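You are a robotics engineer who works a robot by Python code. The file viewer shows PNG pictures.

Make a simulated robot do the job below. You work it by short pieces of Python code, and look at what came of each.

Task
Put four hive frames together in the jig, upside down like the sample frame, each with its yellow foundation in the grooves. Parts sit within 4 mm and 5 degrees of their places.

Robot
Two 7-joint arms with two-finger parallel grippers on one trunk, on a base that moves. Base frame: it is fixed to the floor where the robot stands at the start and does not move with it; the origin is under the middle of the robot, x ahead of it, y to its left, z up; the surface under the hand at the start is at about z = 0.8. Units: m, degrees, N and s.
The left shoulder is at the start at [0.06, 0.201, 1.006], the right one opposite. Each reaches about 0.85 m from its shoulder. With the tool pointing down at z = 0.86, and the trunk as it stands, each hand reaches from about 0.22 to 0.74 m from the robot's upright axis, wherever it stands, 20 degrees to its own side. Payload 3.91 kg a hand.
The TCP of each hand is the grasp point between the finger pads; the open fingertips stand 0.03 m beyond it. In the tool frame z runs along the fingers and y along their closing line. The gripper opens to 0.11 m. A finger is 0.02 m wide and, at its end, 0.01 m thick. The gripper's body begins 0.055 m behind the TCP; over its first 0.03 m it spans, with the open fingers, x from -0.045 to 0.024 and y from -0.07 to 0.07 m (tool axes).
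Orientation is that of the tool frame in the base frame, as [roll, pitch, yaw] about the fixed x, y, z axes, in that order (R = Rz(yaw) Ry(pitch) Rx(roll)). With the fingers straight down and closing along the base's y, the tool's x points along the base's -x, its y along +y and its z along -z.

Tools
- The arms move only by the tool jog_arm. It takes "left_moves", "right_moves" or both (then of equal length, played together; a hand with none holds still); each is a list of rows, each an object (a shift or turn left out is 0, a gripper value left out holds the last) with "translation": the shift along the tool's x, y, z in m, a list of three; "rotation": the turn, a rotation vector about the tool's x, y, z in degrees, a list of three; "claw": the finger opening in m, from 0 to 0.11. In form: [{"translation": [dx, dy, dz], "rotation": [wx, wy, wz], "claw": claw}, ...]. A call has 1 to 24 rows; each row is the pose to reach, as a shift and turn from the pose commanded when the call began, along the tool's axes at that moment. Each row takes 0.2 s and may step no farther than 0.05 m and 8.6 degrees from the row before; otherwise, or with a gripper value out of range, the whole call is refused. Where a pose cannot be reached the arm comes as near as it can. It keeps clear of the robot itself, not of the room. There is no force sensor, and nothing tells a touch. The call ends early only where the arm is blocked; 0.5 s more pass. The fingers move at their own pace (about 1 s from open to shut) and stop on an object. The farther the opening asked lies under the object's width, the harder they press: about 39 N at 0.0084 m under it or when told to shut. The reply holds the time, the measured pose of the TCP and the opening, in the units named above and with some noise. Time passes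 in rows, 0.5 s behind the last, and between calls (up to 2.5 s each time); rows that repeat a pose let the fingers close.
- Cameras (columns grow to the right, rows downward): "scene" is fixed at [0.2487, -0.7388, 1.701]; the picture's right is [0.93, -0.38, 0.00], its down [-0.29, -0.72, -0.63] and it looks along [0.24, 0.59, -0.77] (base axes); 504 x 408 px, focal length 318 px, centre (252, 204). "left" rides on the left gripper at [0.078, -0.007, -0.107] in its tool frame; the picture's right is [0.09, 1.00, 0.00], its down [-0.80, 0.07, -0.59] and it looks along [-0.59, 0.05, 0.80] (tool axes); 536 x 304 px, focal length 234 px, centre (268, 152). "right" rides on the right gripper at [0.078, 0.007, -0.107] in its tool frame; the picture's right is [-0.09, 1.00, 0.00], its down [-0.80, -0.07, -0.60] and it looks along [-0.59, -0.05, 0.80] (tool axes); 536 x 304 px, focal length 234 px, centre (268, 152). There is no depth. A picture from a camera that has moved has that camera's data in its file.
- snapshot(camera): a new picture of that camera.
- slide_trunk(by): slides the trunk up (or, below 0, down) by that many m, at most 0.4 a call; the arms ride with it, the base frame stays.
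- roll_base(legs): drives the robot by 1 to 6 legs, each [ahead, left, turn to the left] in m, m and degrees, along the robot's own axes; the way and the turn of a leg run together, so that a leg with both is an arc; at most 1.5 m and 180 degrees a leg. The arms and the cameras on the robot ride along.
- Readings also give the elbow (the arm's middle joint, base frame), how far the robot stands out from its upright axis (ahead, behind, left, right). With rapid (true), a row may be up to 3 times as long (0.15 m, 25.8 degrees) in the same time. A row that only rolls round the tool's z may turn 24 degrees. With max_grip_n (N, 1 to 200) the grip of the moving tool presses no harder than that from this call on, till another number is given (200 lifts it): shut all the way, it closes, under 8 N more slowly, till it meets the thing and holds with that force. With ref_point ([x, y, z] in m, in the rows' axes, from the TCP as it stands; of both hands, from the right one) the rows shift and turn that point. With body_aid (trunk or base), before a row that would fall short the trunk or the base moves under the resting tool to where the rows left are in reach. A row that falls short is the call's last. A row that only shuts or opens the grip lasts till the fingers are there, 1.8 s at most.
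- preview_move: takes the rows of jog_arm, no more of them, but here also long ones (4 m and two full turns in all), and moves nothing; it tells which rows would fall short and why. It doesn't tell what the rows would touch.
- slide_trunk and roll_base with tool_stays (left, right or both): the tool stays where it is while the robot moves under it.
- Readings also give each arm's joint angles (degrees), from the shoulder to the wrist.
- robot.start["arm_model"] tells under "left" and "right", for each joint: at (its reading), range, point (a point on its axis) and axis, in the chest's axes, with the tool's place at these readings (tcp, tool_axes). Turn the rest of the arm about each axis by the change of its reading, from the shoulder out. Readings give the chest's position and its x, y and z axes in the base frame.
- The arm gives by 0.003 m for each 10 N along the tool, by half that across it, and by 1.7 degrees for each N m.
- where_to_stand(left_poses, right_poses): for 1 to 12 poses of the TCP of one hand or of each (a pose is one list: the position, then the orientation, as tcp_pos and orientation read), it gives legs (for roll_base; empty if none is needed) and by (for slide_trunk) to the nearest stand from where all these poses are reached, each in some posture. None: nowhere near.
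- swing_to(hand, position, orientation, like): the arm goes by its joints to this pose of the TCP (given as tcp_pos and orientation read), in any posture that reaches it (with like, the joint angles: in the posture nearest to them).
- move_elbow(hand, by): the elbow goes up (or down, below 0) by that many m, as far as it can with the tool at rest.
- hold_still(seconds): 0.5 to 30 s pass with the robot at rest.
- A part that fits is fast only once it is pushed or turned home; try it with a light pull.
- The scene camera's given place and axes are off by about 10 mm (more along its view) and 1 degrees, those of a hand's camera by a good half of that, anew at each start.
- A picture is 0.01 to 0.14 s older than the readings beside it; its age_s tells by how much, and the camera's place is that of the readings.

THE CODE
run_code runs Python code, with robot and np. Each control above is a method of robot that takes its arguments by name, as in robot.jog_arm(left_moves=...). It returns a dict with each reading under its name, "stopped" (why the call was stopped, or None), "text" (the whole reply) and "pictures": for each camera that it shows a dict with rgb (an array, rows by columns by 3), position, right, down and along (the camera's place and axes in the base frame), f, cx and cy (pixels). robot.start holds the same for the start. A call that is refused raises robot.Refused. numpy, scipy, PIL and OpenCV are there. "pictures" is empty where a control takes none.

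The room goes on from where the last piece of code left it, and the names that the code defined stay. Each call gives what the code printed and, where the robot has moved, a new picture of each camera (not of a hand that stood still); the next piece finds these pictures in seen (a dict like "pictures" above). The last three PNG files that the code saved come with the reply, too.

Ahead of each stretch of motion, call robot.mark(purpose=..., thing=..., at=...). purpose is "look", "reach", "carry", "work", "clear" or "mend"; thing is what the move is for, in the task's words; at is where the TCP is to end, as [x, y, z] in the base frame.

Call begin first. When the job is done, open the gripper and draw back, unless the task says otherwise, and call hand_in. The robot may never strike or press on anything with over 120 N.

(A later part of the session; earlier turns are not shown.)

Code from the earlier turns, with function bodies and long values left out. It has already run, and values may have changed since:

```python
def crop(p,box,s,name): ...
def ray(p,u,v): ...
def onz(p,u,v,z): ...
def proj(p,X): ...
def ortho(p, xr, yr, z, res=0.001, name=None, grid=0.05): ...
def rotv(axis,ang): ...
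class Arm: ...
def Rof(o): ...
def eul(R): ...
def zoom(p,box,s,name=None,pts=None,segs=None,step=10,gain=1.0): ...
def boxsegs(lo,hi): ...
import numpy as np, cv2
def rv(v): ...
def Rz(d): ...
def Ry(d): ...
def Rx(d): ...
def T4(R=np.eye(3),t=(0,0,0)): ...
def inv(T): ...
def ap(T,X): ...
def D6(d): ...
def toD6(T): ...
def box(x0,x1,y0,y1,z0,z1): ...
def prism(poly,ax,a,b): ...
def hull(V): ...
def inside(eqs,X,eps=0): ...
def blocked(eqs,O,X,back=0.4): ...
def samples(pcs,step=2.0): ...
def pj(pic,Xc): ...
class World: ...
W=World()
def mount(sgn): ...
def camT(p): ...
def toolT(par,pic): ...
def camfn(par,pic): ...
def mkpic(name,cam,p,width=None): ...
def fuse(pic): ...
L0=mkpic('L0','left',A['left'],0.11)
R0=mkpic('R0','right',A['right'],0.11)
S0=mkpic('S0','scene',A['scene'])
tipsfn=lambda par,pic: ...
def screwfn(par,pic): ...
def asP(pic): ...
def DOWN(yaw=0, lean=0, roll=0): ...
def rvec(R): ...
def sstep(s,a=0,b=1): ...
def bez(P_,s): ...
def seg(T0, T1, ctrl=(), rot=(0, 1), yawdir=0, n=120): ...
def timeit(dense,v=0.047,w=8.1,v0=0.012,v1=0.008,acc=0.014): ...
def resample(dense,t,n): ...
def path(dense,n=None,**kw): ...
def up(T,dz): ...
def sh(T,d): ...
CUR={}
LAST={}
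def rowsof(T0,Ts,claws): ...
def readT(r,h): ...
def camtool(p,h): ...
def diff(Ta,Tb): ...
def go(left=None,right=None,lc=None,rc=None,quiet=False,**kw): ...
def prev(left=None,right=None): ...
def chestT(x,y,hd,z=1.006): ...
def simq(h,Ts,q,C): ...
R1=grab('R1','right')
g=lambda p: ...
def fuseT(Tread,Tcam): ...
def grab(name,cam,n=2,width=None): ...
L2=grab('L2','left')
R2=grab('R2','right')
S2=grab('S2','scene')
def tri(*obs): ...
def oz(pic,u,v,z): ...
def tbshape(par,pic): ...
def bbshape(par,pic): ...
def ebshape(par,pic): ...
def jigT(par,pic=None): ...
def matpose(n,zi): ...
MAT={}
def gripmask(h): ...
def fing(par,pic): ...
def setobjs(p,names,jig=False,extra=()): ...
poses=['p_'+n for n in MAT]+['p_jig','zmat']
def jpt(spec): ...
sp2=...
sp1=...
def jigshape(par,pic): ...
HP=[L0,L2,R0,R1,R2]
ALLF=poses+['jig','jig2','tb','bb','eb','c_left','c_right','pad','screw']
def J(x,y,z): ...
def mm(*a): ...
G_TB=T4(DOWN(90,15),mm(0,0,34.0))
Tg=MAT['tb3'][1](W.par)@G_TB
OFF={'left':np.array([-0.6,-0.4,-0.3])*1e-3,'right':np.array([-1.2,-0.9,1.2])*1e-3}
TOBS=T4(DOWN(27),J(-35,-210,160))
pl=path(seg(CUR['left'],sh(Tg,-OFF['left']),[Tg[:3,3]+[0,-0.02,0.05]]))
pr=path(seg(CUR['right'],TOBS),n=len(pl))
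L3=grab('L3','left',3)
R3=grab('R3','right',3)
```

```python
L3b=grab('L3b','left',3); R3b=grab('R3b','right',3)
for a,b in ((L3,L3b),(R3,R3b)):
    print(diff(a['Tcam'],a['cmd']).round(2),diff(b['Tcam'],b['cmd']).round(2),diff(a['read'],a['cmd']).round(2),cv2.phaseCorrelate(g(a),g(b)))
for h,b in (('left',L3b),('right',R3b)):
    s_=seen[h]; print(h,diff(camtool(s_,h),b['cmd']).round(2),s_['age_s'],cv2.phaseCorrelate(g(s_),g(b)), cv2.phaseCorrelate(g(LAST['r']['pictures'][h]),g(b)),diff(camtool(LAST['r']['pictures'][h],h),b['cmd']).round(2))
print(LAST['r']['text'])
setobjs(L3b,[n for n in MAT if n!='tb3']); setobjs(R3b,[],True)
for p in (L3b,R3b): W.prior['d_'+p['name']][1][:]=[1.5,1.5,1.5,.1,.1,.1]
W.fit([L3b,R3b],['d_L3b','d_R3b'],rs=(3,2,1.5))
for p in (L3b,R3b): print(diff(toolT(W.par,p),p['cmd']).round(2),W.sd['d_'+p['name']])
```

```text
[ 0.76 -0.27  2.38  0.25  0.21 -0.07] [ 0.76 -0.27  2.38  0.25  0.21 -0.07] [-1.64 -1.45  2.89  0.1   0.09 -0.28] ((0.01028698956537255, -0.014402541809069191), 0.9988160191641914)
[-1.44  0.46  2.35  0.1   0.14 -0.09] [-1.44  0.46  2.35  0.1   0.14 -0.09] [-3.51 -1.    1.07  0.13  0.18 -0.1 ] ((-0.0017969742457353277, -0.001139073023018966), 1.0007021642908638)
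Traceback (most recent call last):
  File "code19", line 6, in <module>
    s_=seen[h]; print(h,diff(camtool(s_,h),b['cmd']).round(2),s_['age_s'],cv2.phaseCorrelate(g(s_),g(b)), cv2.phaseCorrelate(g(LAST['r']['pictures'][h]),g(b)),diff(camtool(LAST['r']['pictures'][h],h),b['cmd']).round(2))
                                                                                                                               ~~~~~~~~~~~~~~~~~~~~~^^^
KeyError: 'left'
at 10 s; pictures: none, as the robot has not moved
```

```python
print(LAST['r']['text'],LAST['r']['pictures'].keys())
for h,b in (('left',L3b),('right',R3b)):
    s_=seen[h]; print(h,diff(camtool(s_,h),b['cmd']).round(2),s_['age_s'],cv2.phaseCorrelate(g(s_),g(b)))
setobjs(L3b,[n for n in MAT if n!='tb3']); setobjs(R3b,[],True)
for p in (L3b,R3b): W.prior['d_'+p['name']][1][:]=[1.5,1.5,1.5,.1,.1,.1]
W.fit([L3b,R3b],['d_L3b','d_R3b'],rs=(3,2,1.5))
for p in (L3b,R3b): print(diff(toolT(W.par,p),p['cmd']).round(2),W.sd['d_'+p['name']])
for p in (L0,L2,L3b,R0,R1,R2,R3b):
    T=toolT(W.par,p); print(p['name'],'read-vis',diff(p['read'],T).round(2),'cam-vis',diff(p['Tcam'],T).round(2))
```

```text
time_s: 10.3
left_tcp_pos: [0.5038, 0.4542, 0.8548]
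left_orientation: [179.9, 15.1, -92.4]
left_width: 0.0241
left_joint angles: [16.4, 38.6, -21.8, 77.8, -21.5, 47.8, 68.4]
left_elbow: [0.2808, 0.2733, 1.2364]
right_tcp_pos: [0.5398, -0.5873, 0.9824]
right_orientation: [179.8, -0.1, -153.1]
right_width: 0.024
right_joint angles: [20.0, 37.3, -13.5, 51.7, -9.2, 81.7, -56.6]
right_elbow: [0.2691, -0.4335, 1.2349]
left joints allow a turn about the tool's z of: [260.0, -150.0]
right joints allow a turn about the tool's z of: [250.0, -120.0]
trunk travel left (down, up): [-0.45, 0.14]
robot x, y, heading: [0.0164, -0.0726, 0.1]
stands out: [0.575, 0.287, 0.559, 0.572]
chest position: [0.0212, -0.0765, 1.0044]
chest axes: [[1.0, -0.0016, -0.0023], [0.0016, 1.0, 0.0], [0.0023, 0.0, 1.0]] dict_keys([])
left [ 0.76 -0.27  2.38  0.25  0.21 -0.07] 0.134 ((0.0022013718199787036, -0.02070545301521065), 0.9973396217675856)
right [-1.44  0.46  2.35  0.1   0.14 -0.09] 0.126 ((-0.004365759265397173, -0.00418219622077487), 1.000014572688091)
rms: [('L3b', 1842, 0.27), ('R3b', 1052, 0.3)]
[-0.41 -1.9   1.5   0.17  0.2  -0.09] [0.0389 0.0302 0.0345 0.0116 0.0235 0.0203]
[-3.28 -0.92  0.99  0.2   0.04 -0.  ] [0.1668 0.0957 0.3014 0.0424 0.0629 0.0206]
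L0 read-vis [ 0.46 -0.24  0.15 -0.01 -0.03 -0.02] cam-vis [ 1.28 -0.92 -1.18 -0.   -0.03 -0.01]
L2 read-vis [-0.48  0.11 -0.29 -0.01  0.05  0.02] cam-vis [-0.12  0.65 -0.25 -0.03 -0.03  0.02]
L3b read-vis [-1.23  0.45  1.39 -0.07 -0.11 -0.19] cam-vis [1.18 1.63 0.88 0.08 0.01 0.02]
R0 read-vis [-0.12 -0.02 -0.11  0.06  0.03  0.06] cam-vis [-0.51  1.09  1.39 -0.04 -0.07 -0.02]
R1 read-vis [ 0.05  0.4  -0.09  0.1  -0.    0.05] cam-vis [ 0.69 -0.78  0.69 -0.03 -0.02  0.04]
R2 read-vis [-0.34 -0.11  0.1   0.02  0.03 -0.1 ] cam-vis [ 0.22 -0.39  1.49 -0.04 -0.01  0.02]
R3b read-vis [-0.22 -0.07  0.09 -0.07  0.14 -0.1 ] cam-vis [ 1.84  1.38  1.37 -0.1   0.1  -0.08]
at 10 s; pictures: none, as the robot has not moved
```

```python
def fuseT(Tread,Tcam):
    return T4(rv(0.5*rvec(Tcam[:3,:3]@Tread[:3,:3].T))@Tread[:3,:3],0.92*Tread[:3,3]+0.08*Tcam[:3,3])
def retarget(p,sig=None):
    T=toolT(W.par,p); p['T']=fuseT(p['read'],p['Tcam']); W.par['d_'+p['name']][:]=toD6(inv(p['T'])@T)
    if sig is not None: W.prior['d_'+p['name']][1][:]=sig
for p in (L0,L2,R0,R1,R2,R3b): retarget(p,[.35,.35,.35,.05,.05,.05])
retarget(L3b,[1,1,1,.1,.1,.1])
W.add('p_tb3g',W.par['p_tb3'],[2,1e-6,1]); MATg=matpose('tb3g',0)
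setobjs(L3b,[n for n in MAT if n!='tb3'],extra=[('tb',MATg,True)])
HP=[L0,L2,L3b,R0,R1,R2,R3b]
W.fit(HP,ALLF+['p_tb3g']+['d_'+p['name'] for p in HP],rs=(1.5,1.2),thr=6)
W.show(['p_jig','zmat','jig','jig2','tb','bb','eb','c_left','c_right','pad','screw','p_tb3','p_tb3g','p_eb4']+['d_'+p['name'] for p in HP])
W.par['p_tb3g'][1]=W.par['p_tb3'][1]
G=inv(MATg(W.par))@toolT(W.par,L3b)
print('tool in bar frame vs plan',diff(G,G_TB).round(2))
W.draw(L3b,None,3,'a.png');
```

```text
rms: [('L0', 3118, 0.18), ('L2', 2698, 0.16), ('L3b', 2078, 0.18), ('R0', 3287, 0.18), ('R1', 2919, 0.15), ('R2', 1365, 0.28), ('R3b', 1065, 0.27)]
p_jig [ 479.05 -383.29  821.34   27.04] +- [0.24 0.19 0.48 0.03]
zmat [817.31 818.01 817.9 ] +- [0.5  0.62 0.51]
jig [117.37 148.68  20.49  51.88  26.11  20.69 110.37 126.13  29.99  36.04   3.18   2.85 139.31  11.58 111.66] +- [0.1  0.12 0.27 0.05 0.08 0.11 0.1  0.11 0.14 0.12 0.08 0.1  0.11 0.11 0.26]
jig2 [126.71] +- [0.11]
tb [ 99.77 110.26 125.79  12.69   8.2   13.74   3.29   5.  ] +- [0.17 0.18 0.18 0.02 0.08 0.05 0.02 0.  ]
bb [ 99.53 110.03  11.34   8.31   9.4    9.21] +- [0.12 0.12 0.07 0.14 0.37 0.4 ]
eb [ 14.39  50.59  57.89 130.47 140.46  17.61  13.64   8.16   8.06   9.23   1.82   4.     2.92   2.1    4.05] +- [0.12 0.21 0.23 0.25 0.26 0.04 0.03 0.05 0.13 0.05 0.03 0.   0.15 0.35 0.76]
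c_left [ 4.73 -6.49 -1.57  0.16  0.29  0.25] +- [0.12 0.12 0.35 0.04 0.05 0.05]
c_right [ 3.61 -0.25 -6.07 -1.29 -0.7  -0.45] +- [0.1  0.07 0.34 0.02 0.04 0.03]
pad [ 9.77 30.05  0.57] +- [0.03 0.29 0.03]
screw [ 22.69 -63.36  25.26  46.01   0.  ] +- [0.46 0.5  0.22 0.36 0.  ]
p_tb3 [504.76 455.37  -2.05] +- [0.27 0.41 0.05]
p_tb3g [504.88 455.25  -2.05] +- [0.27 0.   0.06]
p_eb4 [543.62 350.43  -2.1 ] +- [0.33 0.32 0.06]
d_L0 [ 0.63  0.31  0.   -0.    0.02  0.01] +- [0.25 0.27 0.25 0.04 0.04 0.03]
d_L2 [ 0.02 -0.44 -0.46  0.03 -0.01  0.03] +- [0.23 0.26 0.25 0.04 0.04 0.03]
d_L3b [ 0.84 -0.98  1.   -0.01  0.01 -0.05] +- [0.28 0.28 0.3  0.04 0.05 0.05]
d_R0 [ 0.03 -0.06  0.15  0.02  0.02  0.02] +- [0.2  0.25 0.19 0.03 0.04 0.03]
d_R1 [ 0.2  -0.24  0.04  0.05  0.02  0.06] +- [0.21 0.24 0.2  0.03 0.04 0.03]
d_R2 [-0.35 -0.03  0.21 -0.01 -0.01 -0.03] +- [0.21 0.22 0.23 0.04 0.04 0.03]
d_R3b [-0.08 -0.   -0.02  0.01 -0.05 -0.04] +- [0.25 0.3  0.26 0.04 0.04 0.03]
tool in bar frame vs plan [ 0.13 -1.66  2.27  0.15  0.16 -0.17]
at 10 s; pictures: a.png
```

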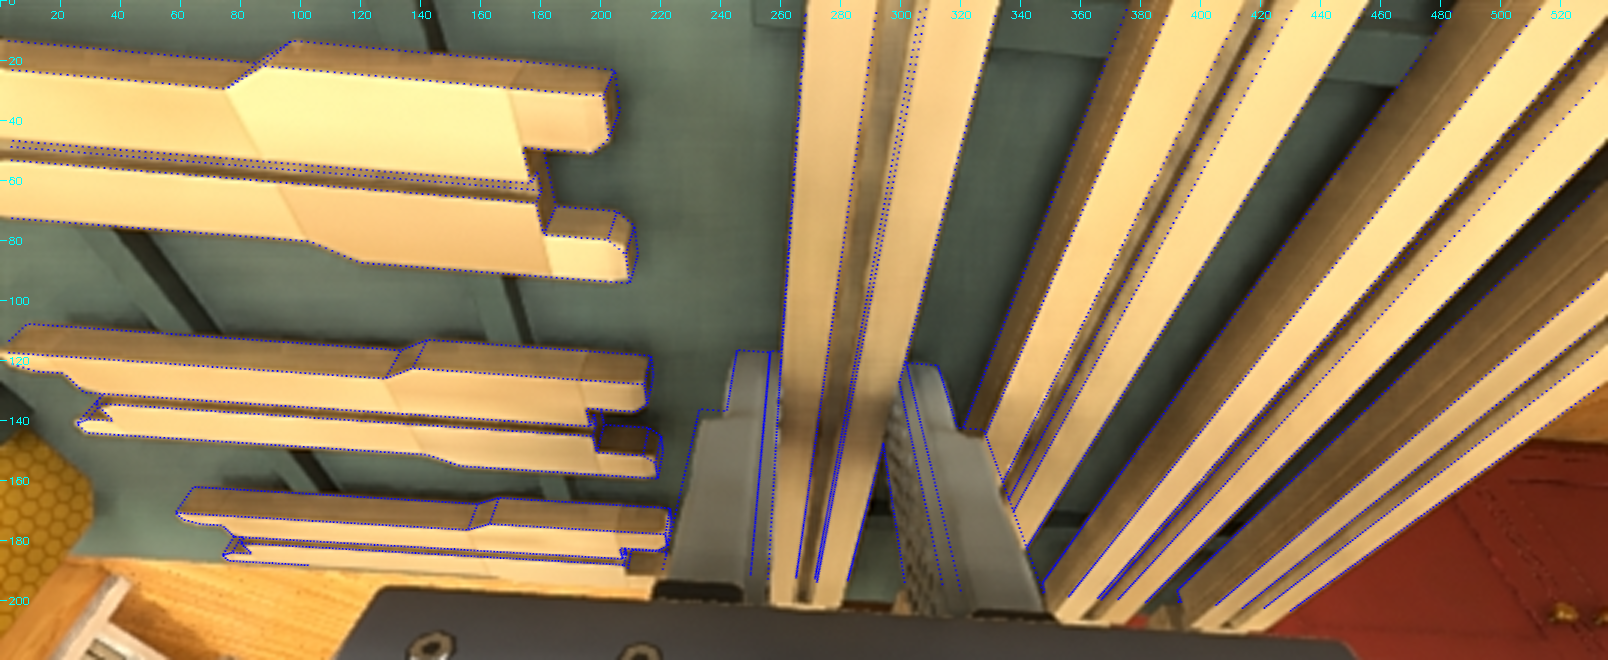

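```python
SLOT=lambda i:(i-1.5)*W.par['jig'][3]
def tb_goal(i,dz=0): return jigT(W.par)@T4(Rz(180),mm(SLOT(i),0,dz))
HELD={'left':inv(G)}   # part pose in the tool frame
Th=tb_goal(3,47)@G
a=CUR['left'][:3,3]; b=Th[:3,3]
pl=path(seg(CUR['left'],Th,[a+[0,0,0.12],(a+b)/2+[0,0,0.06],b+[0,0.02,0.07]],rot=(0.12,0.93),yawdir=-1),w=8.4)
print(len(pl)); print(np.array([p[:3,3] for p in pl])[::2])
prev(pl)
```

```text
22
[[ 0.5056  0.4516  0.8702]
 [ 0.5089  0.3893  0.9126]
 [ 0.5136  0.3008  0.9316]
 [ 0.5183  0.2136  0.9408]
 [ 0.5229  0.1274  0.946 ]
 [ 0.5274  0.0423  0.9486]
 [ 0.5319 -0.0417  0.9495]
 [ 0.5363 -0.1243  0.9484]
 [ 0.5405 -0.205   0.9447]
 [ 0.5445 -0.2826  0.9359]
 [ 0.5472 -0.3379  0.9166]]
every row is in reach
at 10 s; pictures: scene
```

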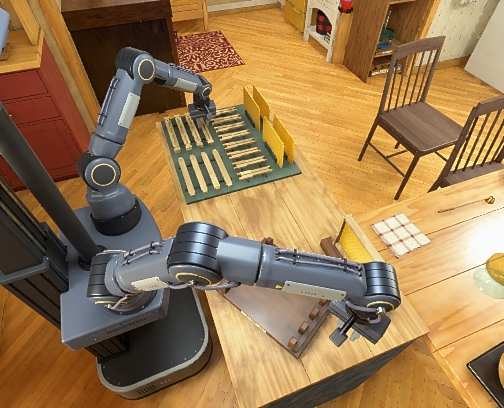

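```python
robot.mark(purpose="carry",thing="top bar of the first hive frame",at=(tb_goal(3)@G)[:3,3].tolist())
r=go(pl)
L4=grab('L4','left',3); R4=grab('R4','right',3)
print(r['right_tcp_pos'],r['chest position'])
W.add('h_cur',np.zeros(6),[.5,.5,.5,.3,.3,.3])
def heldfn(hp,Ttp,pn):
    return lambda par,pic: toolT(par,hp)@Ttp@D6(par[pn])
hf=heldfn(L4,HELD['left'],'h_cur')
setobjs(L4,[],True,[('tb',hf,True)]); setobjs(R4,[],True,[('tb',hf,True)])
W.draw(L4,None,3,'a.png');W.draw(R4,(270,0,536,190),6,'b.png');
```

```text
t=15.9 left rows 22 read-cmd [ 0.61 -1.61  2.79  0.07  0.21  0.13] w 0.0241 q [-37.7, 79.6, 24.0, 34.2, -35.3, 70.2, -8.9]
[0.5412, -0.5894, 0.9825] [0.0207, -0.0781, 1.0048]
at 16 s; pictures: scene, left, a.png, b.png
```

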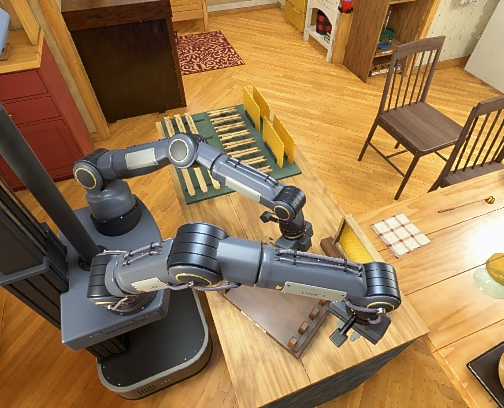

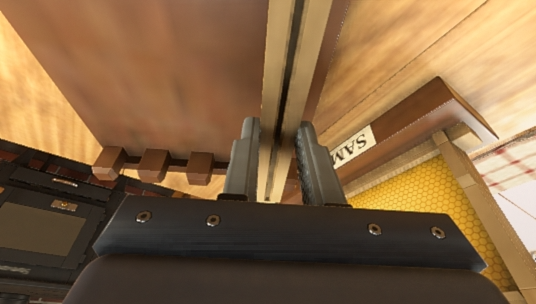

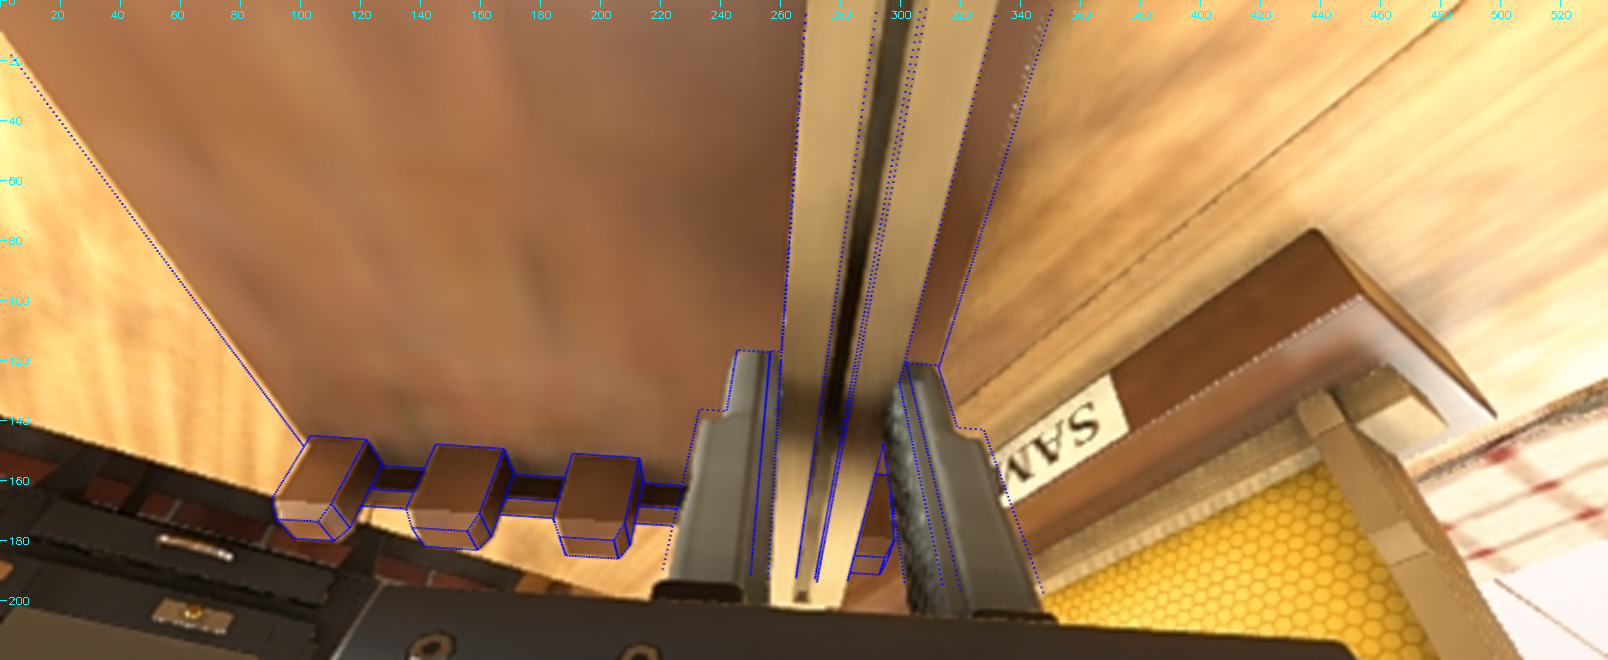

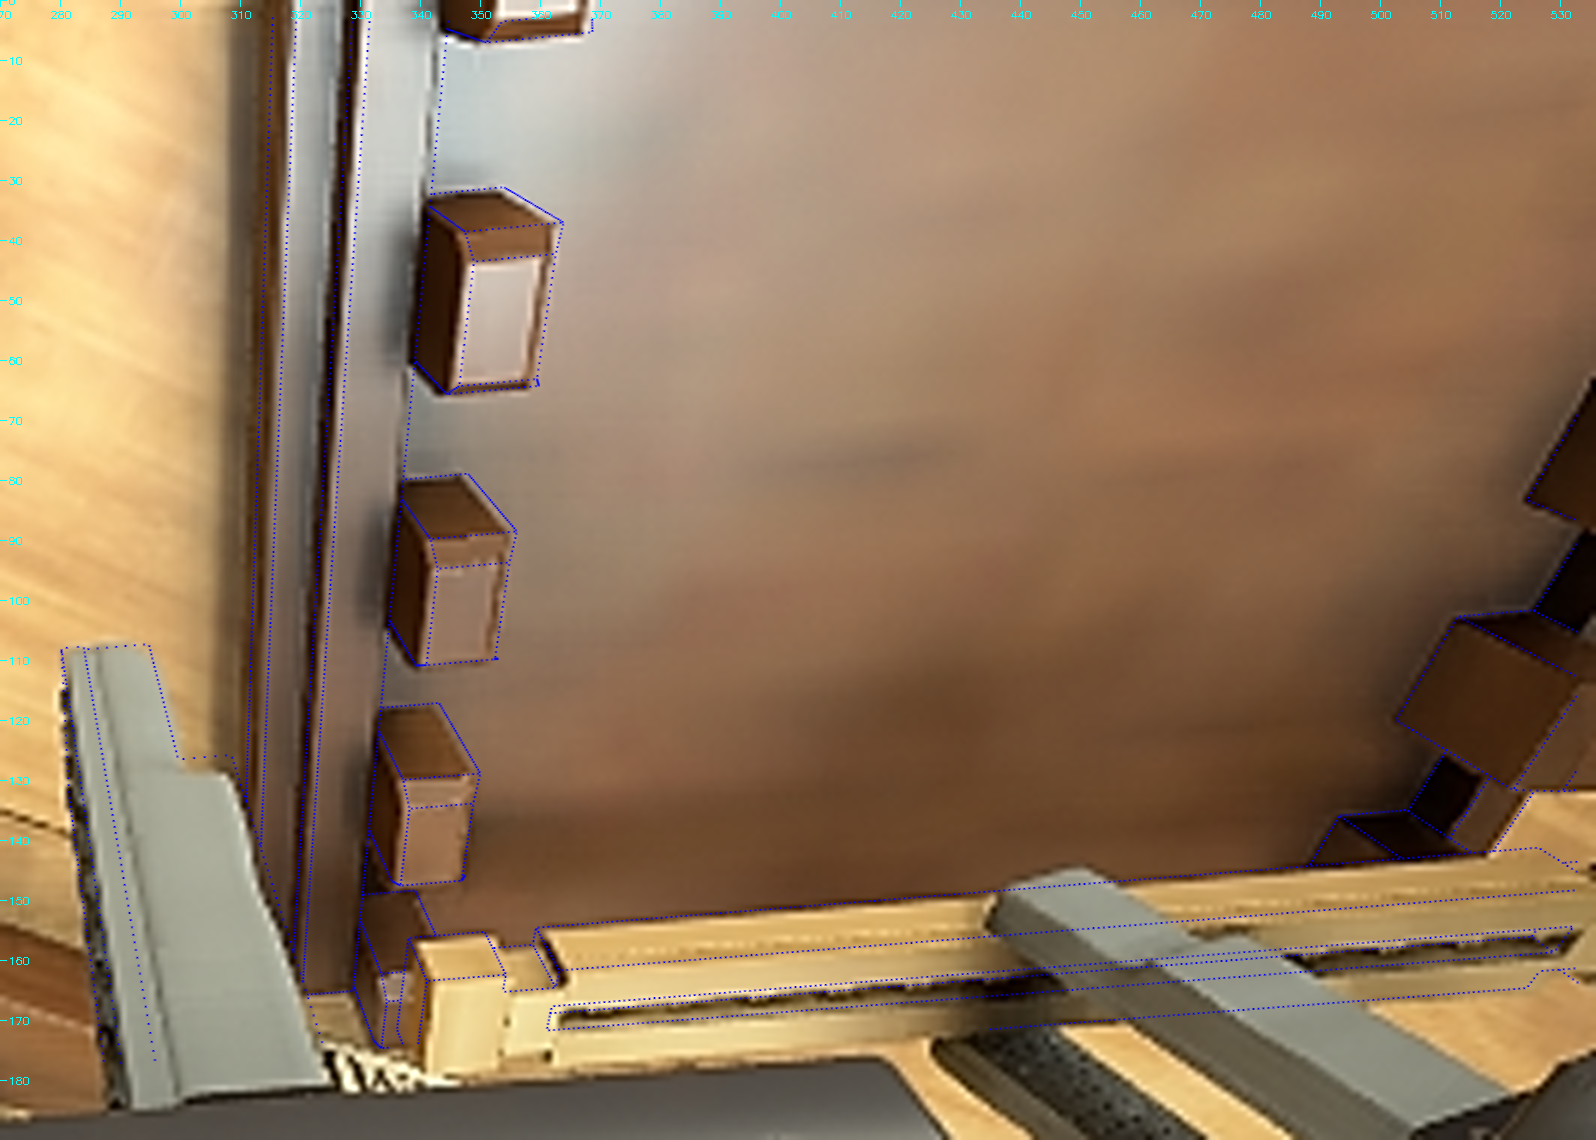

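```python
for p in (L4,R4): W.prior['d_'+p['name']][1][:]=[1,1,1,.08,.08,.08]
W.prior['h_cur'][1][:]=[.5,.7,.5,.3,.3,.3]
R4['objs'].append(('fingL',lambda par,pic:toolT(par,L4),False)); W.shapes['fingL']=lambda par,pic: fing(par,L4)
W.fit([L4,R4],['d_L4','d_R4','h_cur'],rs=(3,2,1.5,1.2),thr=6); W.show(['d_L4','d_R4','h_cur'])
for p in (L4,R4):
    T=toolT(W.par,p); print(p['name'],'read-vis',diff(p['read'],T).round(2),'cam-vis',diff(p['Tcam'],T).round(2),'vis-cmd',diff(T,p['cmd']).round(2))
print('R4-R3',diff(toolT(W.par,R4),toolT(W.par,R3b)).round(2))
def injig(T,Tgoal):
    Ji=inv(jigT(W.par)); return diff(Ji@T,Ji@Tgoal).round(2)
print('bar vs goal (jig axes)',injig(hf(W.par,None),tb_goal(3)))
W.draw(L4,(60,0,400,210),4,'a.png');W.draw(R4,(300,90,536,190),7,'b.png');
```

```text
rms: [('L4', 780, 0.32), ('R4', 1164, 0.23)]
d_L4 [ 1.66  0.23 -2.19  0.05  0.06  0.  ] +- [0.27 0.14 0.18 0.06 0.05 0.04]
d_R4 [-0.03  1.53  0.53 -0.01  0.04  0.01] +- [0.18 0.1  0.28 0.04 0.06 0.03]
h_cur [ 0.04 -0.49 -0.66  0.08  0.49 -0.09] +- [0.05 0.29 0.17 0.12 0.19 0.04]
L4 read-vis [ 0.67 -1.9  -1.57  0.01 -0.1   0.06] cam-vis [ 1.98 -3.75 -2.93 -0.08 -0.05 -0.03] vis-cmd [-0.07  0.28  4.36  0.05  0.31  0.07]
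R4 read-vis [ 0.76 -1.47  0.36  0.02  0.05 -0.05] cam-vis [-0.38 -0.3   2.4  -0.01 -0.13  0.06] vis-cmd [-2.87 -1.62  0.81  0.11  0.13 -0.05]
R4-R3 [ 0.39 -0.78 -0.39 -0.02  0.02  0.  ]
bar vs goal (jig axes) [-0.13  0.89 50.7   0.11 -0.24 -0.02]
at 16 s; pictures: a.png, b.png
```

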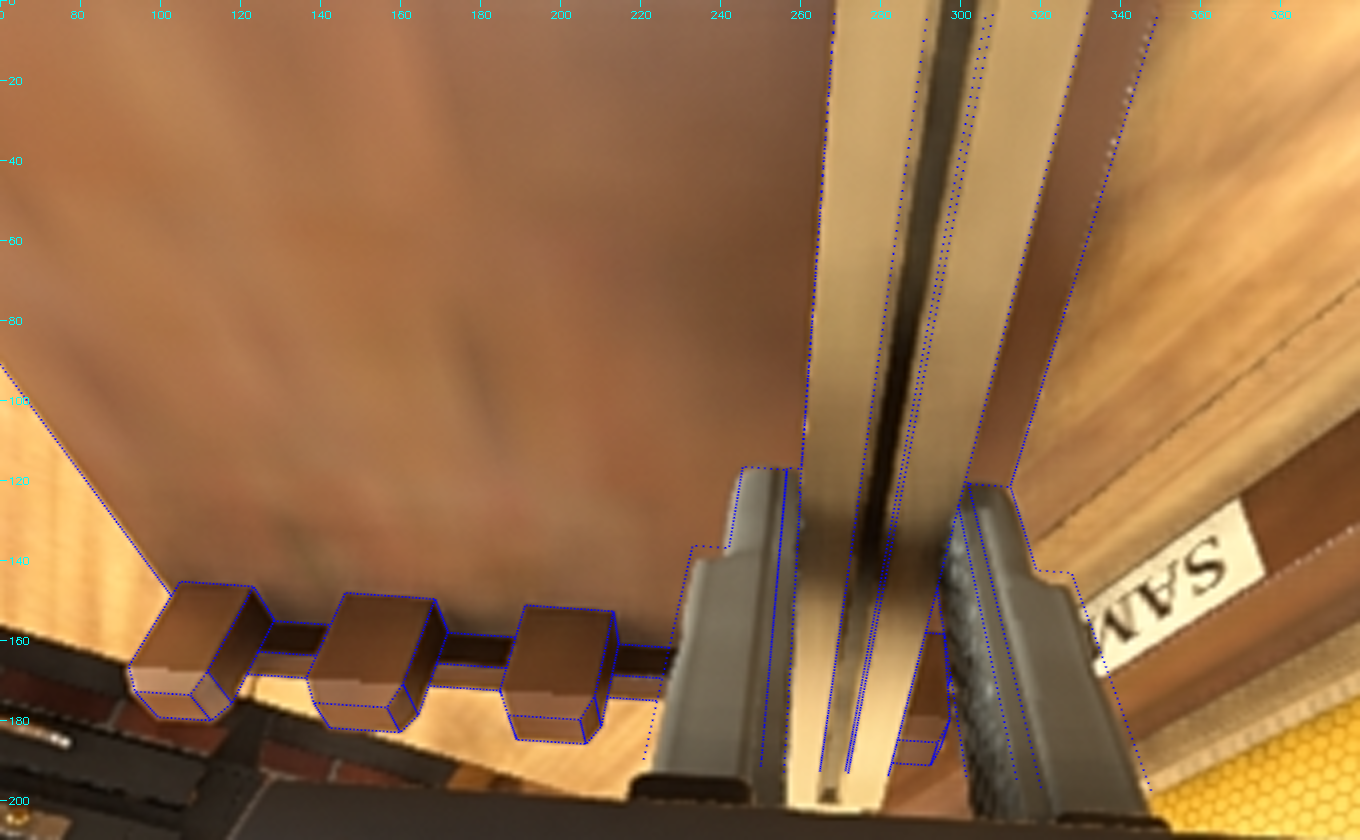

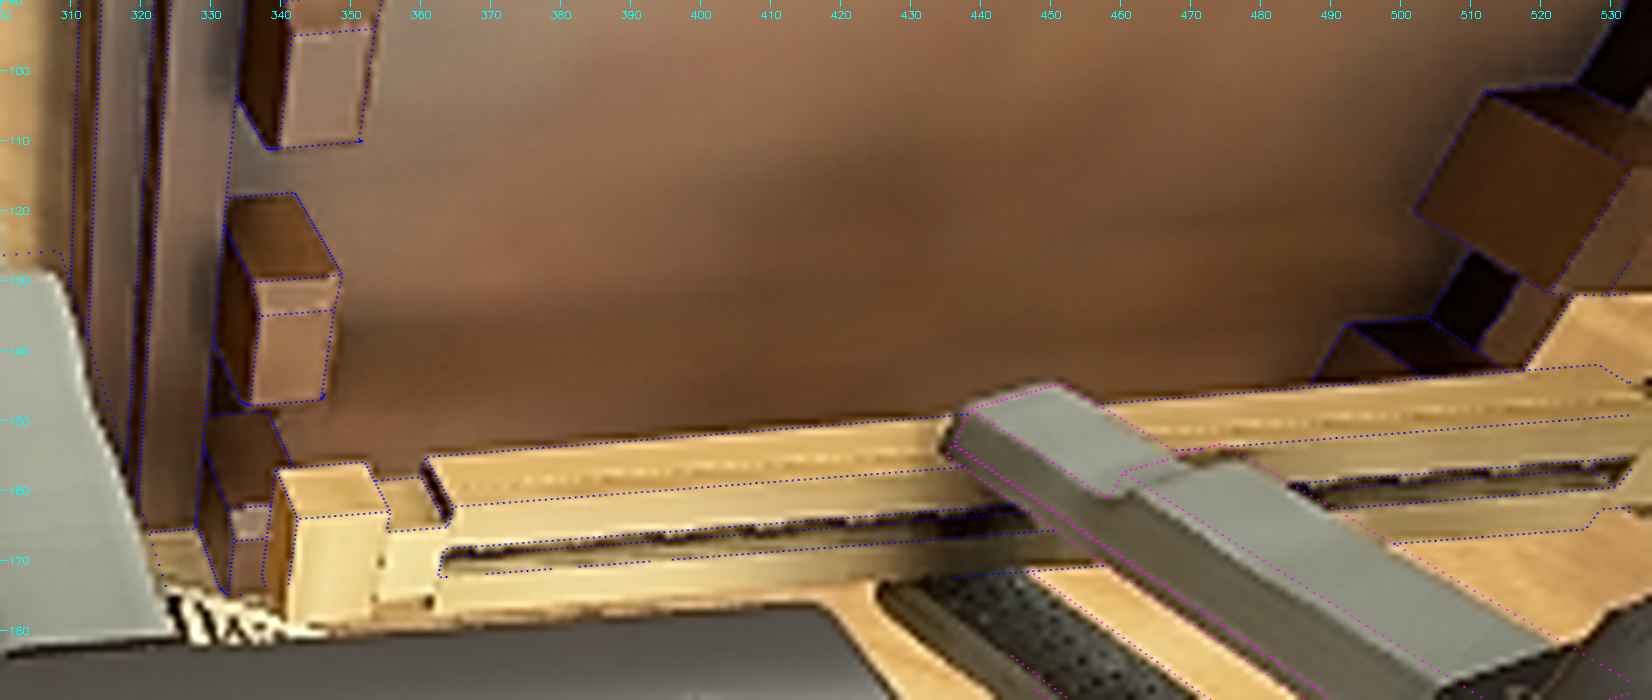

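```python
def corrected(h,Tnow,Tgoal):
    # command that brings the held part from Tnow to Tgoal
    return Tgoal@inv(Tnow)@CUR[h]
def lower(h,Tc,frac=0.35,v=0.016,v0=0.01,v1=0.004,**kw):
    a=CUR[h]; d=Tc[:3,3]-a[:3,3]; n=60
    dense=[T4(rv(rvec(Tc[:3,:3]@a[:3,:3].T)*min(1,s/frac))@a[:3,:3],a[:3,3]+np.r_[d[:2]*min(1,s/frac),d[2]*s]) for s in np.linspace(0,1,n)]
    return path(dense,v=v,v0=v0,v1=v1,acc=0.005,**kw)
Tc=corrected('left',hf(W.par,None),tb_goal(3,-0.5))
pl=lower('left',Tc); print(len(pl))
HELD['left']=HELD['left']@D6(W.par['h_cur'])
r=go(pl)
L5=grab('L5','left',3); R5=grab('R5','right',3)
W.add('h_5',np.zeros(6),[.3,.5,.5,.5,.5,.3]); hf=heldfn(L5,HELD['left'],'h_5')
setobjs(L5,[],True,[('tb',hf,True)]); setobjs(R5,[],True,[('tb',hf,True),('fingL',lambda par,pic:toolT(par,L5),False)])
for p in (L5,R5): W.prior['d_'+p['name']][1][:]=[1,1,1,.08,.08,.08]
W.fit([L5,R5],['d_L5','d_R5','h_5'],rs=(3,2,1.5,1.2),thr=6); W.show(['h_5'])
def rep(*ps):
    for p in ps:
        T=toolT(W.par,p); print(p['name'],'read-vis',diff(p['read'],T).round(2),'cam-vis',diff(p['Tcam'],T).round(2),'vis-cmd',diff(T,p['cmd']).round(2))
rep(L5,R5)
print('bar vs goal (jig axes)',injig(hf(W.par,None),tb_goal(3)))
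W.draw(L5,(0,0,536,210),3,'a.png');W.draw(R5,(300,90,536,190),7,'b.png');
```

```text
5
t=17.3 left rows 5 read-cmd [-0.11 -0.5   9.89  0.05 -0.18  0.03] w 0.0241 q [-36.3, 82.1, 22.7, 37.5, -35.8, 64.4, -8.1]
rms: [('L5', 501, 0.32), ('R5', 1154, 0.27)]
h_5 [-0.06 -0.17  0.3  -2.49  0.16 -0.1 ] +- [0.05 0.35 0.17 0.14 0.2  0.04]
L5 read-vis [-0.12 -1.92 -0.42 -0.07 -0.31  0.17] cam-vis [ 0.6  -2.18 -1.96 -0.1  -0.24  0.18] vis-cmd [ 0.02  1.42 10.31  0.12  0.13 -0.14]
R5 read-vis [ 1.27 -1.53  0.14 -0.02  0.21 -0.01] cam-vis [ 0.14 -0.26  2.08 -0.07  0.02  0.11] vis-cmd [-3.68 -1.36  1.04  0.15 -0.03 -0.09]
bar vs goal (jig axes) [ 0.75  1.12  5.75  2.46 -0.34 -0.3 ]
at 17 s; pictures: scene, left, a.png, b.png
```

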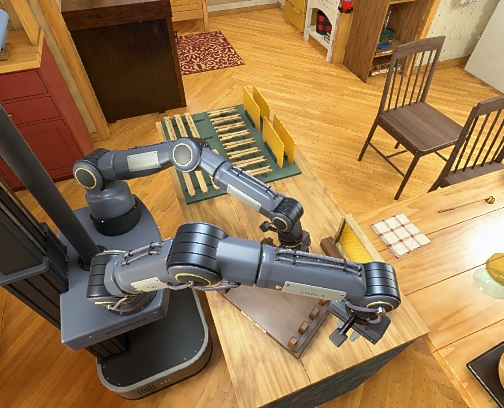

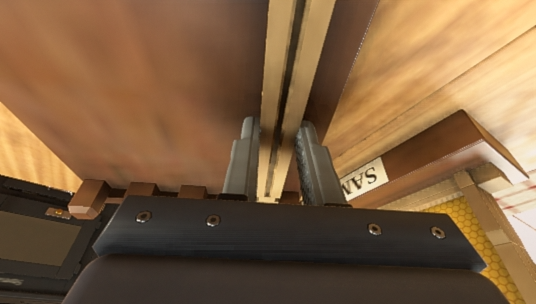

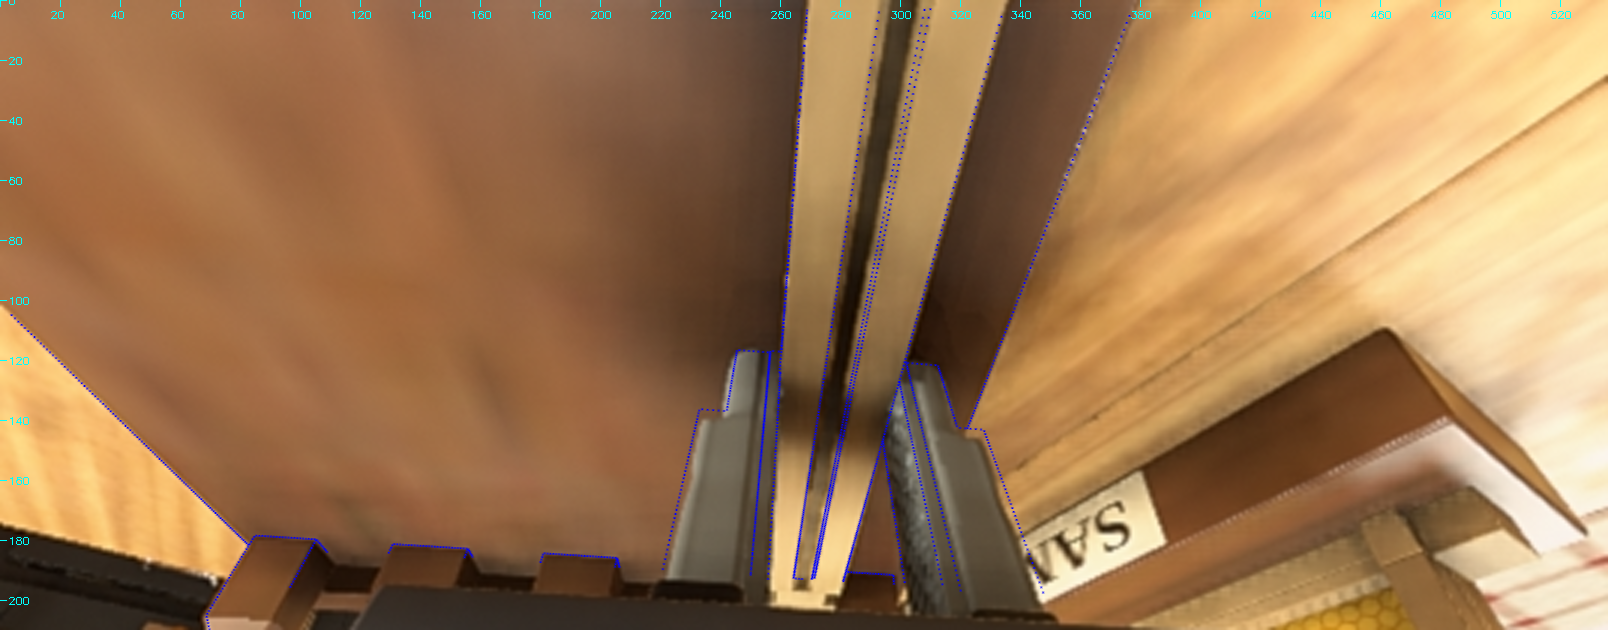

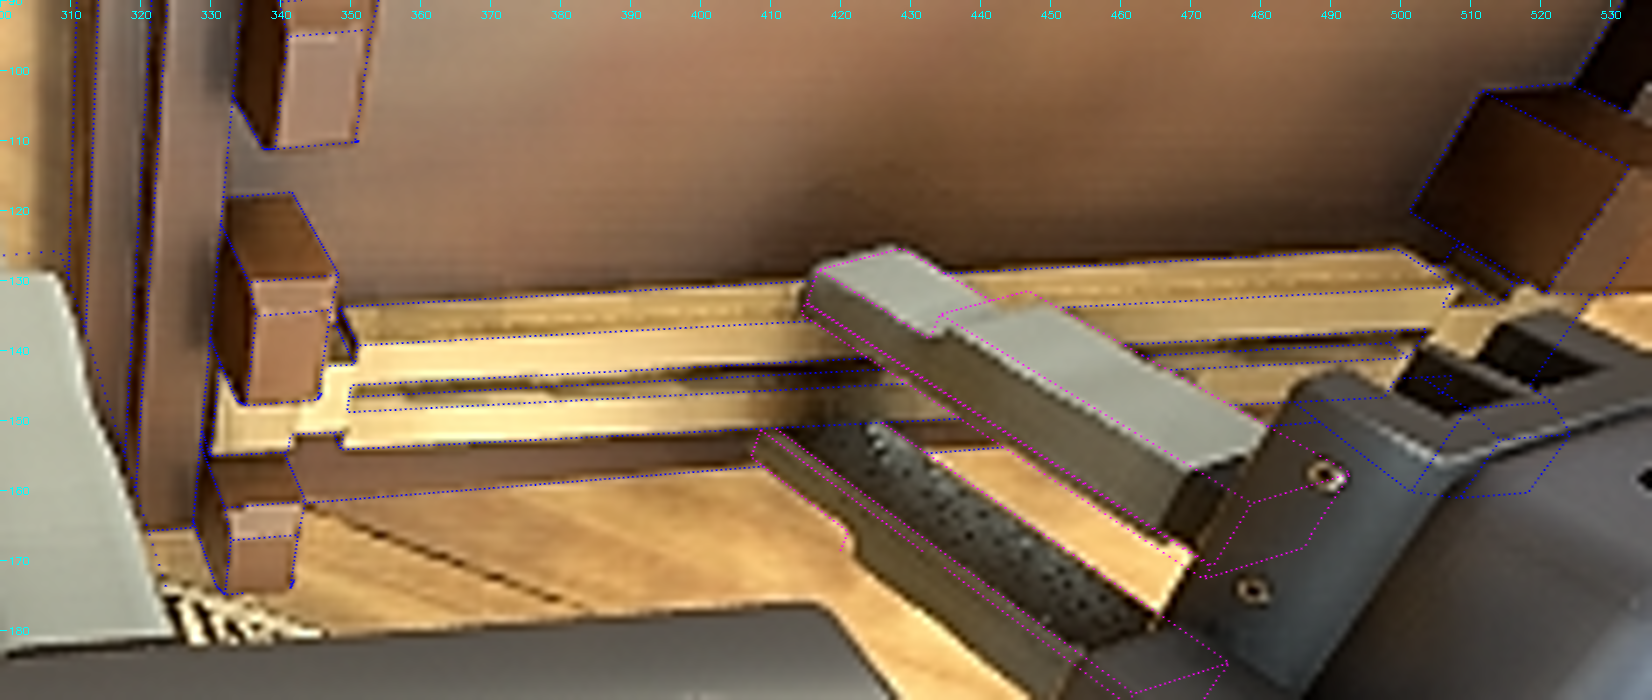

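```python
Rj=jigT(W.par)[:3,:3]
def shj(T,x=0,y=0,z=0): return sh(T,jigT(W.par)[:3,:3]@mm(x,y,z))
robot.mark(purpose="mend",thing="top bar of the first hive frame, caught on the jig's rail",at=(tb_goal(3)@G)[:3,3].tolist())
c=CUR['left']
r=go([shj(c,0,0,6),shj(c,-0.3,-0.9,7),shj(c,-0.3,-0.9,5),shj(c,-0.3,-0.9,2),shj(c,-0.3,-0.9,0)])
cnt=[5]
def look2(held,shape,names=(),extra=(),hs=(.3,.7,.7,2,.5,.3),hands=('left','right'),holder='left',ds=(1,1,1,.08,.08,.08),rs=(3,2,1.5,1.2),jig=True,use=True):
    cnt[0]+=1; k=cnt[0]; ps={h:grab(h[0].upper()+str(k),h,3) for h in hands}
    W.add('h_%d'%k,np.zeros(6),hs); hp=ps[holder]; hf=heldfn(hp,held,'h_%d'%k)
    W.shapes['fing%d'%k]=lambda par,pic:fing(par,hp)+[box(-45,24,-70,70,-140,-55)]
    for h,p in ps.items():
        setobjs(p,names,jig,[(shape,hf,use)]+list(extra)+([('fing%d'%k,lambda par,pic:toolT(par,hp),False)] if h!=holder else []))
        W.prior['d_'+p['name']][1][:]=ds
    W.fit(list(ps.values()),['d_'+p['name'] for p in ps.values()]+['h_%d'%k],rs=rs,thr=6); W.show(['h_%d'%k]); rep(*ps.values())
    return ps,hf
ps,hf=look2(HELD['left'],'tb')
print('bar vs goal (jig axes)',injig(hf(W.par,None),tb_goal(3)))
W.draw(ps['right'],(300,90,536,190),7,'b.png');
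```

```text
t=18.5 left rows 5 read-cmd [ 0.05  0.24  9.79  0.01 -0.09  0.01] w 0.0241 q [-36.3, 82.3, 22.7, 37.1, -35.6, 64.5, -8.3]
rms: [('L6', 472, 0.3), ('R6', 1057, 0.27)]
h_6 [-0.12 -0.43  0.41 -2.89  0.32 -0.06] +- [0.1  0.41 0.18 0.15 0.38 0.04]
L6 read-vis [-0.06 -1.9  -0.49 -0.03 -0.23  0.1 ] cam-vis [ 0.68 -2.24 -1.9  -0.08 -0.16  0.15] vis-cmd [ 0.11  2.14 10.28  0.04  0.13 -0.09]
R6 read-vis [ 1.4  -1.18 -0.42 -0.    0.13  0.02] cam-vis [ 1.11 -1.11  0.83 -0.14  0.09  0.06] vis-cmd [-3.4  -1.21  1.4   0.18 -0.04 -0.12]
bar vs goal (jig axes) [ 0.89  1.05  5.83  2.8  -0.47 -0.22]
at 19 s; pictures: scene, b.png
```

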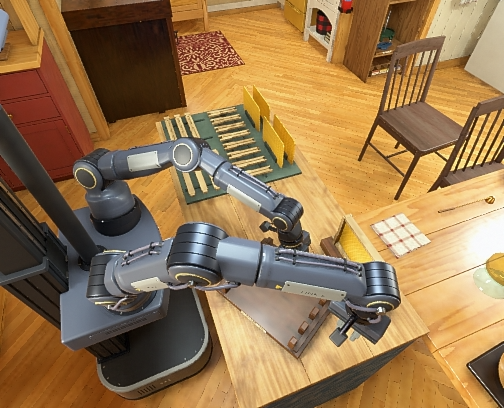

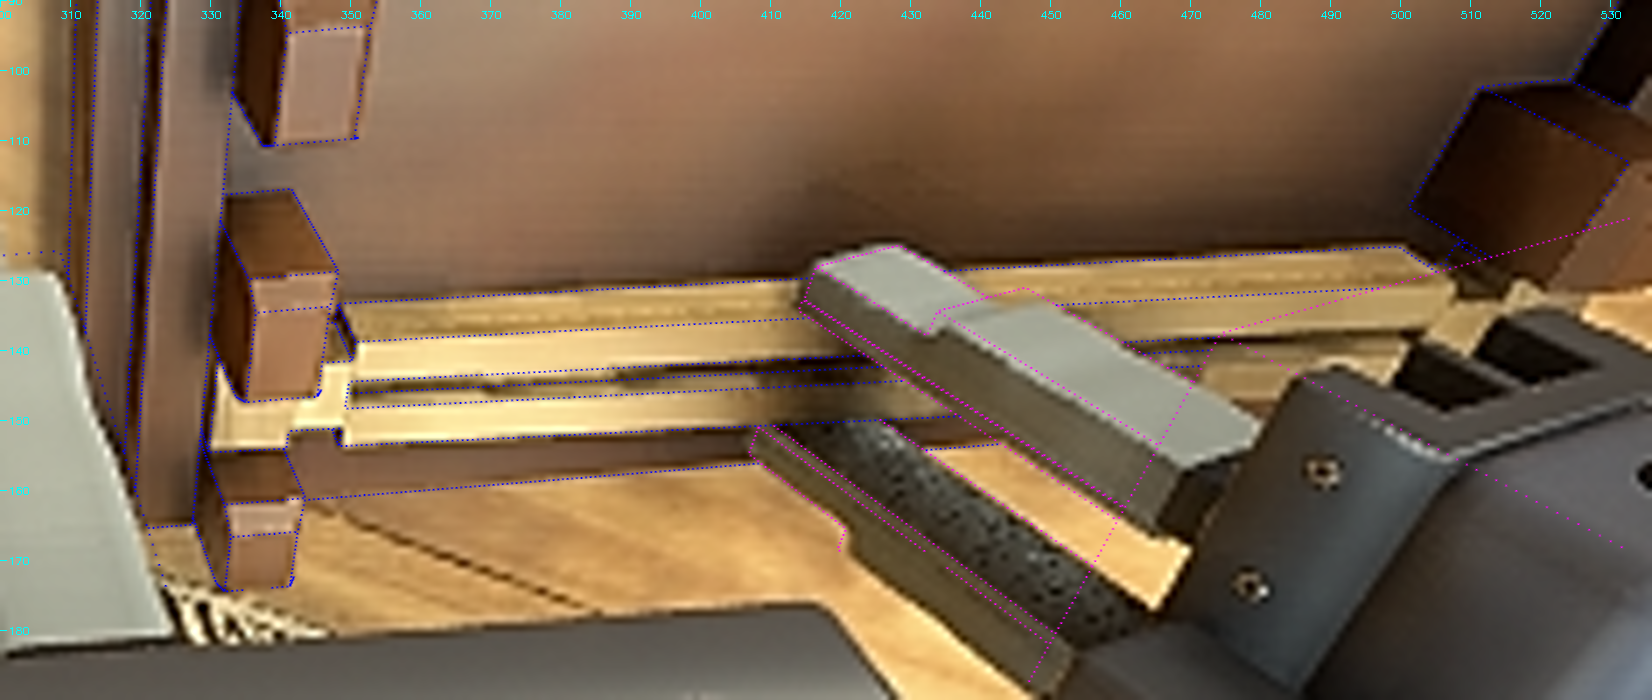

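```python
c=CUR['left']
r=go([shj(c,0,0,10),shj(c,-0.2,-0.4,13),shj(c,-0.2,-0.6,13),shj(c,-0.2,-0.6,11),shj(c,-0.2,-0.5,7),shj(c,-0.2,-0.3,3),shj(c,-0.2,-0.2,1)])
ps,hf=look2(HELD['left'],'tb')
print('bar vs goal (jig axes)',injig(hf(W.par,None),tb_goal(3)))
W.draw(ps['right'],(300,90,536,190),7,'b.png');
```

```text
t=20.4 left rows 7 read-cmd [ 0.04 -1.19  3.39 -0.26 -0.23  0.01] w 0.0242 q [-36.2, 82.3, 22.4, 37.9, -35.5, 63.4, -8.0]
rms: [('L7', 452, 0.29), ('R7', 1041, 0.27)]
h_7 [-0.16 -0.36  0.31 -1.12  0.49  0.  ] +- [0.1  0.45 0.19 0.18 0.37 0.05]
L7 read-vis [-0.35 -2.36 -1.4   0.02 -0.23  0.06] cam-vis [ 1.98 -2.6  -2.46 -0.16 -0.29  0.06] vis-cmd [ 0.39  1.17  4.8  -0.28  0.   -0.05]
R7 read-vis [ 1.32 -1.31 -0.39 -0.06  0.17  0.  ] cam-vis [ 1.09 -1.12  0.84 -0.14  0.07  0.03] vis-cmd [-2.93 -1.38  1.17  0.19  0.01 -0.1 ]
bar vs goal (jig axes) [ 0.52 -0.44  1.25  0.69 -0.61 -0.11]
at 20 s; pictures: scene, left, b.png
```

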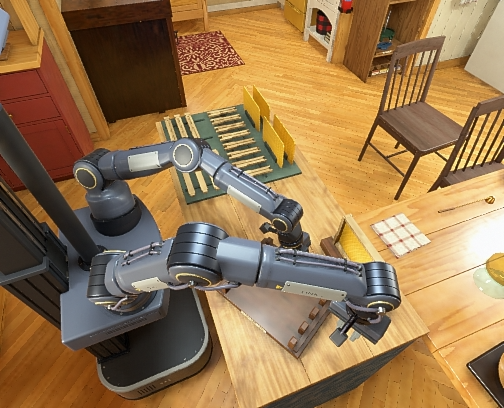

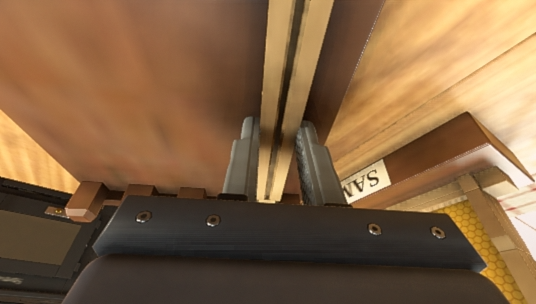

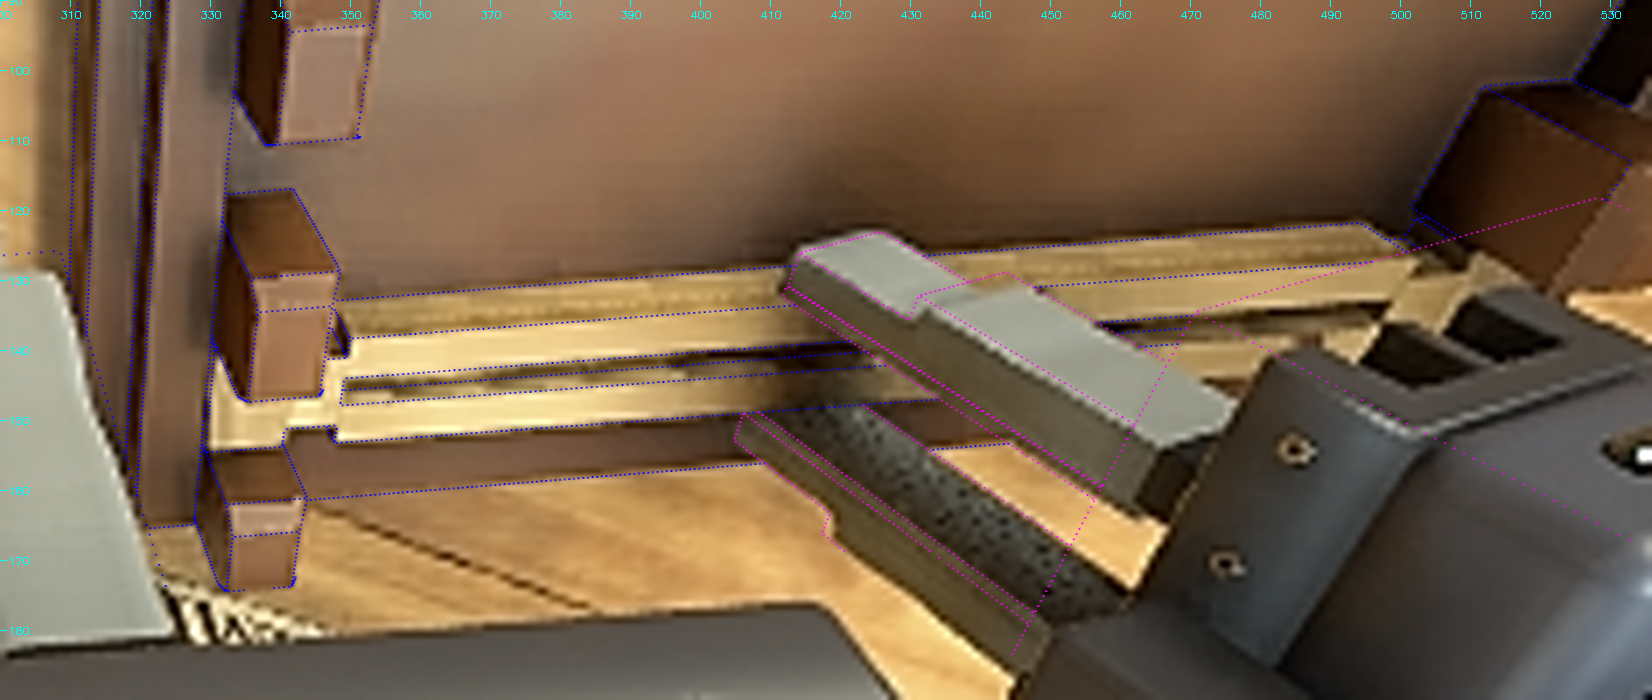

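```python
def tb_release_and_fetch(nxt,name,dz=-1.0):
    c=shj(CUR['left'],0,0,dz)
    Tg=MAT[nxt][1](W.par)@G_TB; Tp=up(Tg,0.022)
    a=c[:3,3]; b=Tp[:3,3]
    robot.mark(purpose="clear",thing="top bar in the jig",at=(a+[0,0,0.06]).tolist())
    go([c,c],lc=[None,0.042],quiet=True)
    robot.mark(purpose="reach",thing=name,at=Tg[:3,3].tolist())
    pl=path(seg(c,Tp,[a+[0,0,0.17],(a+b)/2+[0,0,0.05],b+[0,-0.02,0.07]],rot=(0.12,0.95),yawdir=1),w=8.4)
    print(len(pl),np.array([p[:3,3] for p in pl])[:5])
    go(pl); return Tg
def look1(h,names,jig=False,extra=(),ds=(1,1,1,.08,.08,.08),rs=(3,2,1.5,1.2),free=()):
    cnt[0]+=1; p=grab(h[0].upper()+str(cnt[0]),h,3); setobjs(p,names,jig,extra); W.prior['d_'+p['name']][1][:]=ds
    W.fit([p],['d_'+p['name']]+list(free),rs=rs,thr=6); rep(p); return p
ONMAT=[n for n in MAT if n!='tb3']
Tg=tb_release_and_fetch('tb2',"top bar of the second hive frame")
p=look1('left',ONMAT); Lpre=p
PLACED={}
def placed(n,shape,T,sig=(.6,.8,.5,.3,.5,.3)):
    Tl=inv(jigT(W.par))@T; W.add('q_'+n,np.zeros(6),sig); PLACED[n]=(shape,lambda par,pic=None:jigT(par)@Tl@D6(par['q_'+n]),True)
placed('TB3','tb',tb_goal(3))
R8=look1('right',[],True,list(PLACED.values()),free=['q_TB3']); W.show(['q_TB3'])
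W.draw(p,None,3,'a.png');W.draw(R8,(300,90,536,190),7,'b.png');
```

```text
23 [[ 0.5479 -0.3464  0.8714]
 [ 0.5464 -0.333   0.8988]
 [ 0.5425 -0.2988  0.9233]
 [ 0.5377 -0.2562  0.9366]
 [ 0.5326 -0.2122  0.9434]]
t=27.0 left rows 23 read-cmd [-0.36 -0.97  1.19 -0.1   0.1  -0.06] w 0.042 q [16.4, 30.4, -23.4, 87.4, -23.1, 45.3, 66.7]
rms: [('L8', 1975, 0.2)]
L8 read-vis [ 0.44 -0.09  0.63  0.02  0.05  0.1 ] cam-vis [ 1.79 -0.04 -0.44  0.06  0.11  0.  ] vis-cmd [-0.79 -0.88  0.57 -0.12  0.05 -0.16]
rms: [('R9', 1329, 0.25)]
R9 read-vis [ 0.84  0.02 -0.2   0.02  0.18 -0.03] cam-vis [ 1.16 -1.33  1.98 -0.09  0.1   0.01] vis-cmd [-2.85 -0.52  1.37  0.12  0.   -0.07]
q_TB3 [-0.29  0.03 -0.31  0.    0.01  0.  ] +- [0.29 0.37 0.36 0.15 0.34 0.12]
at 27 s; pictures: scene, left, a.png, b.png
```

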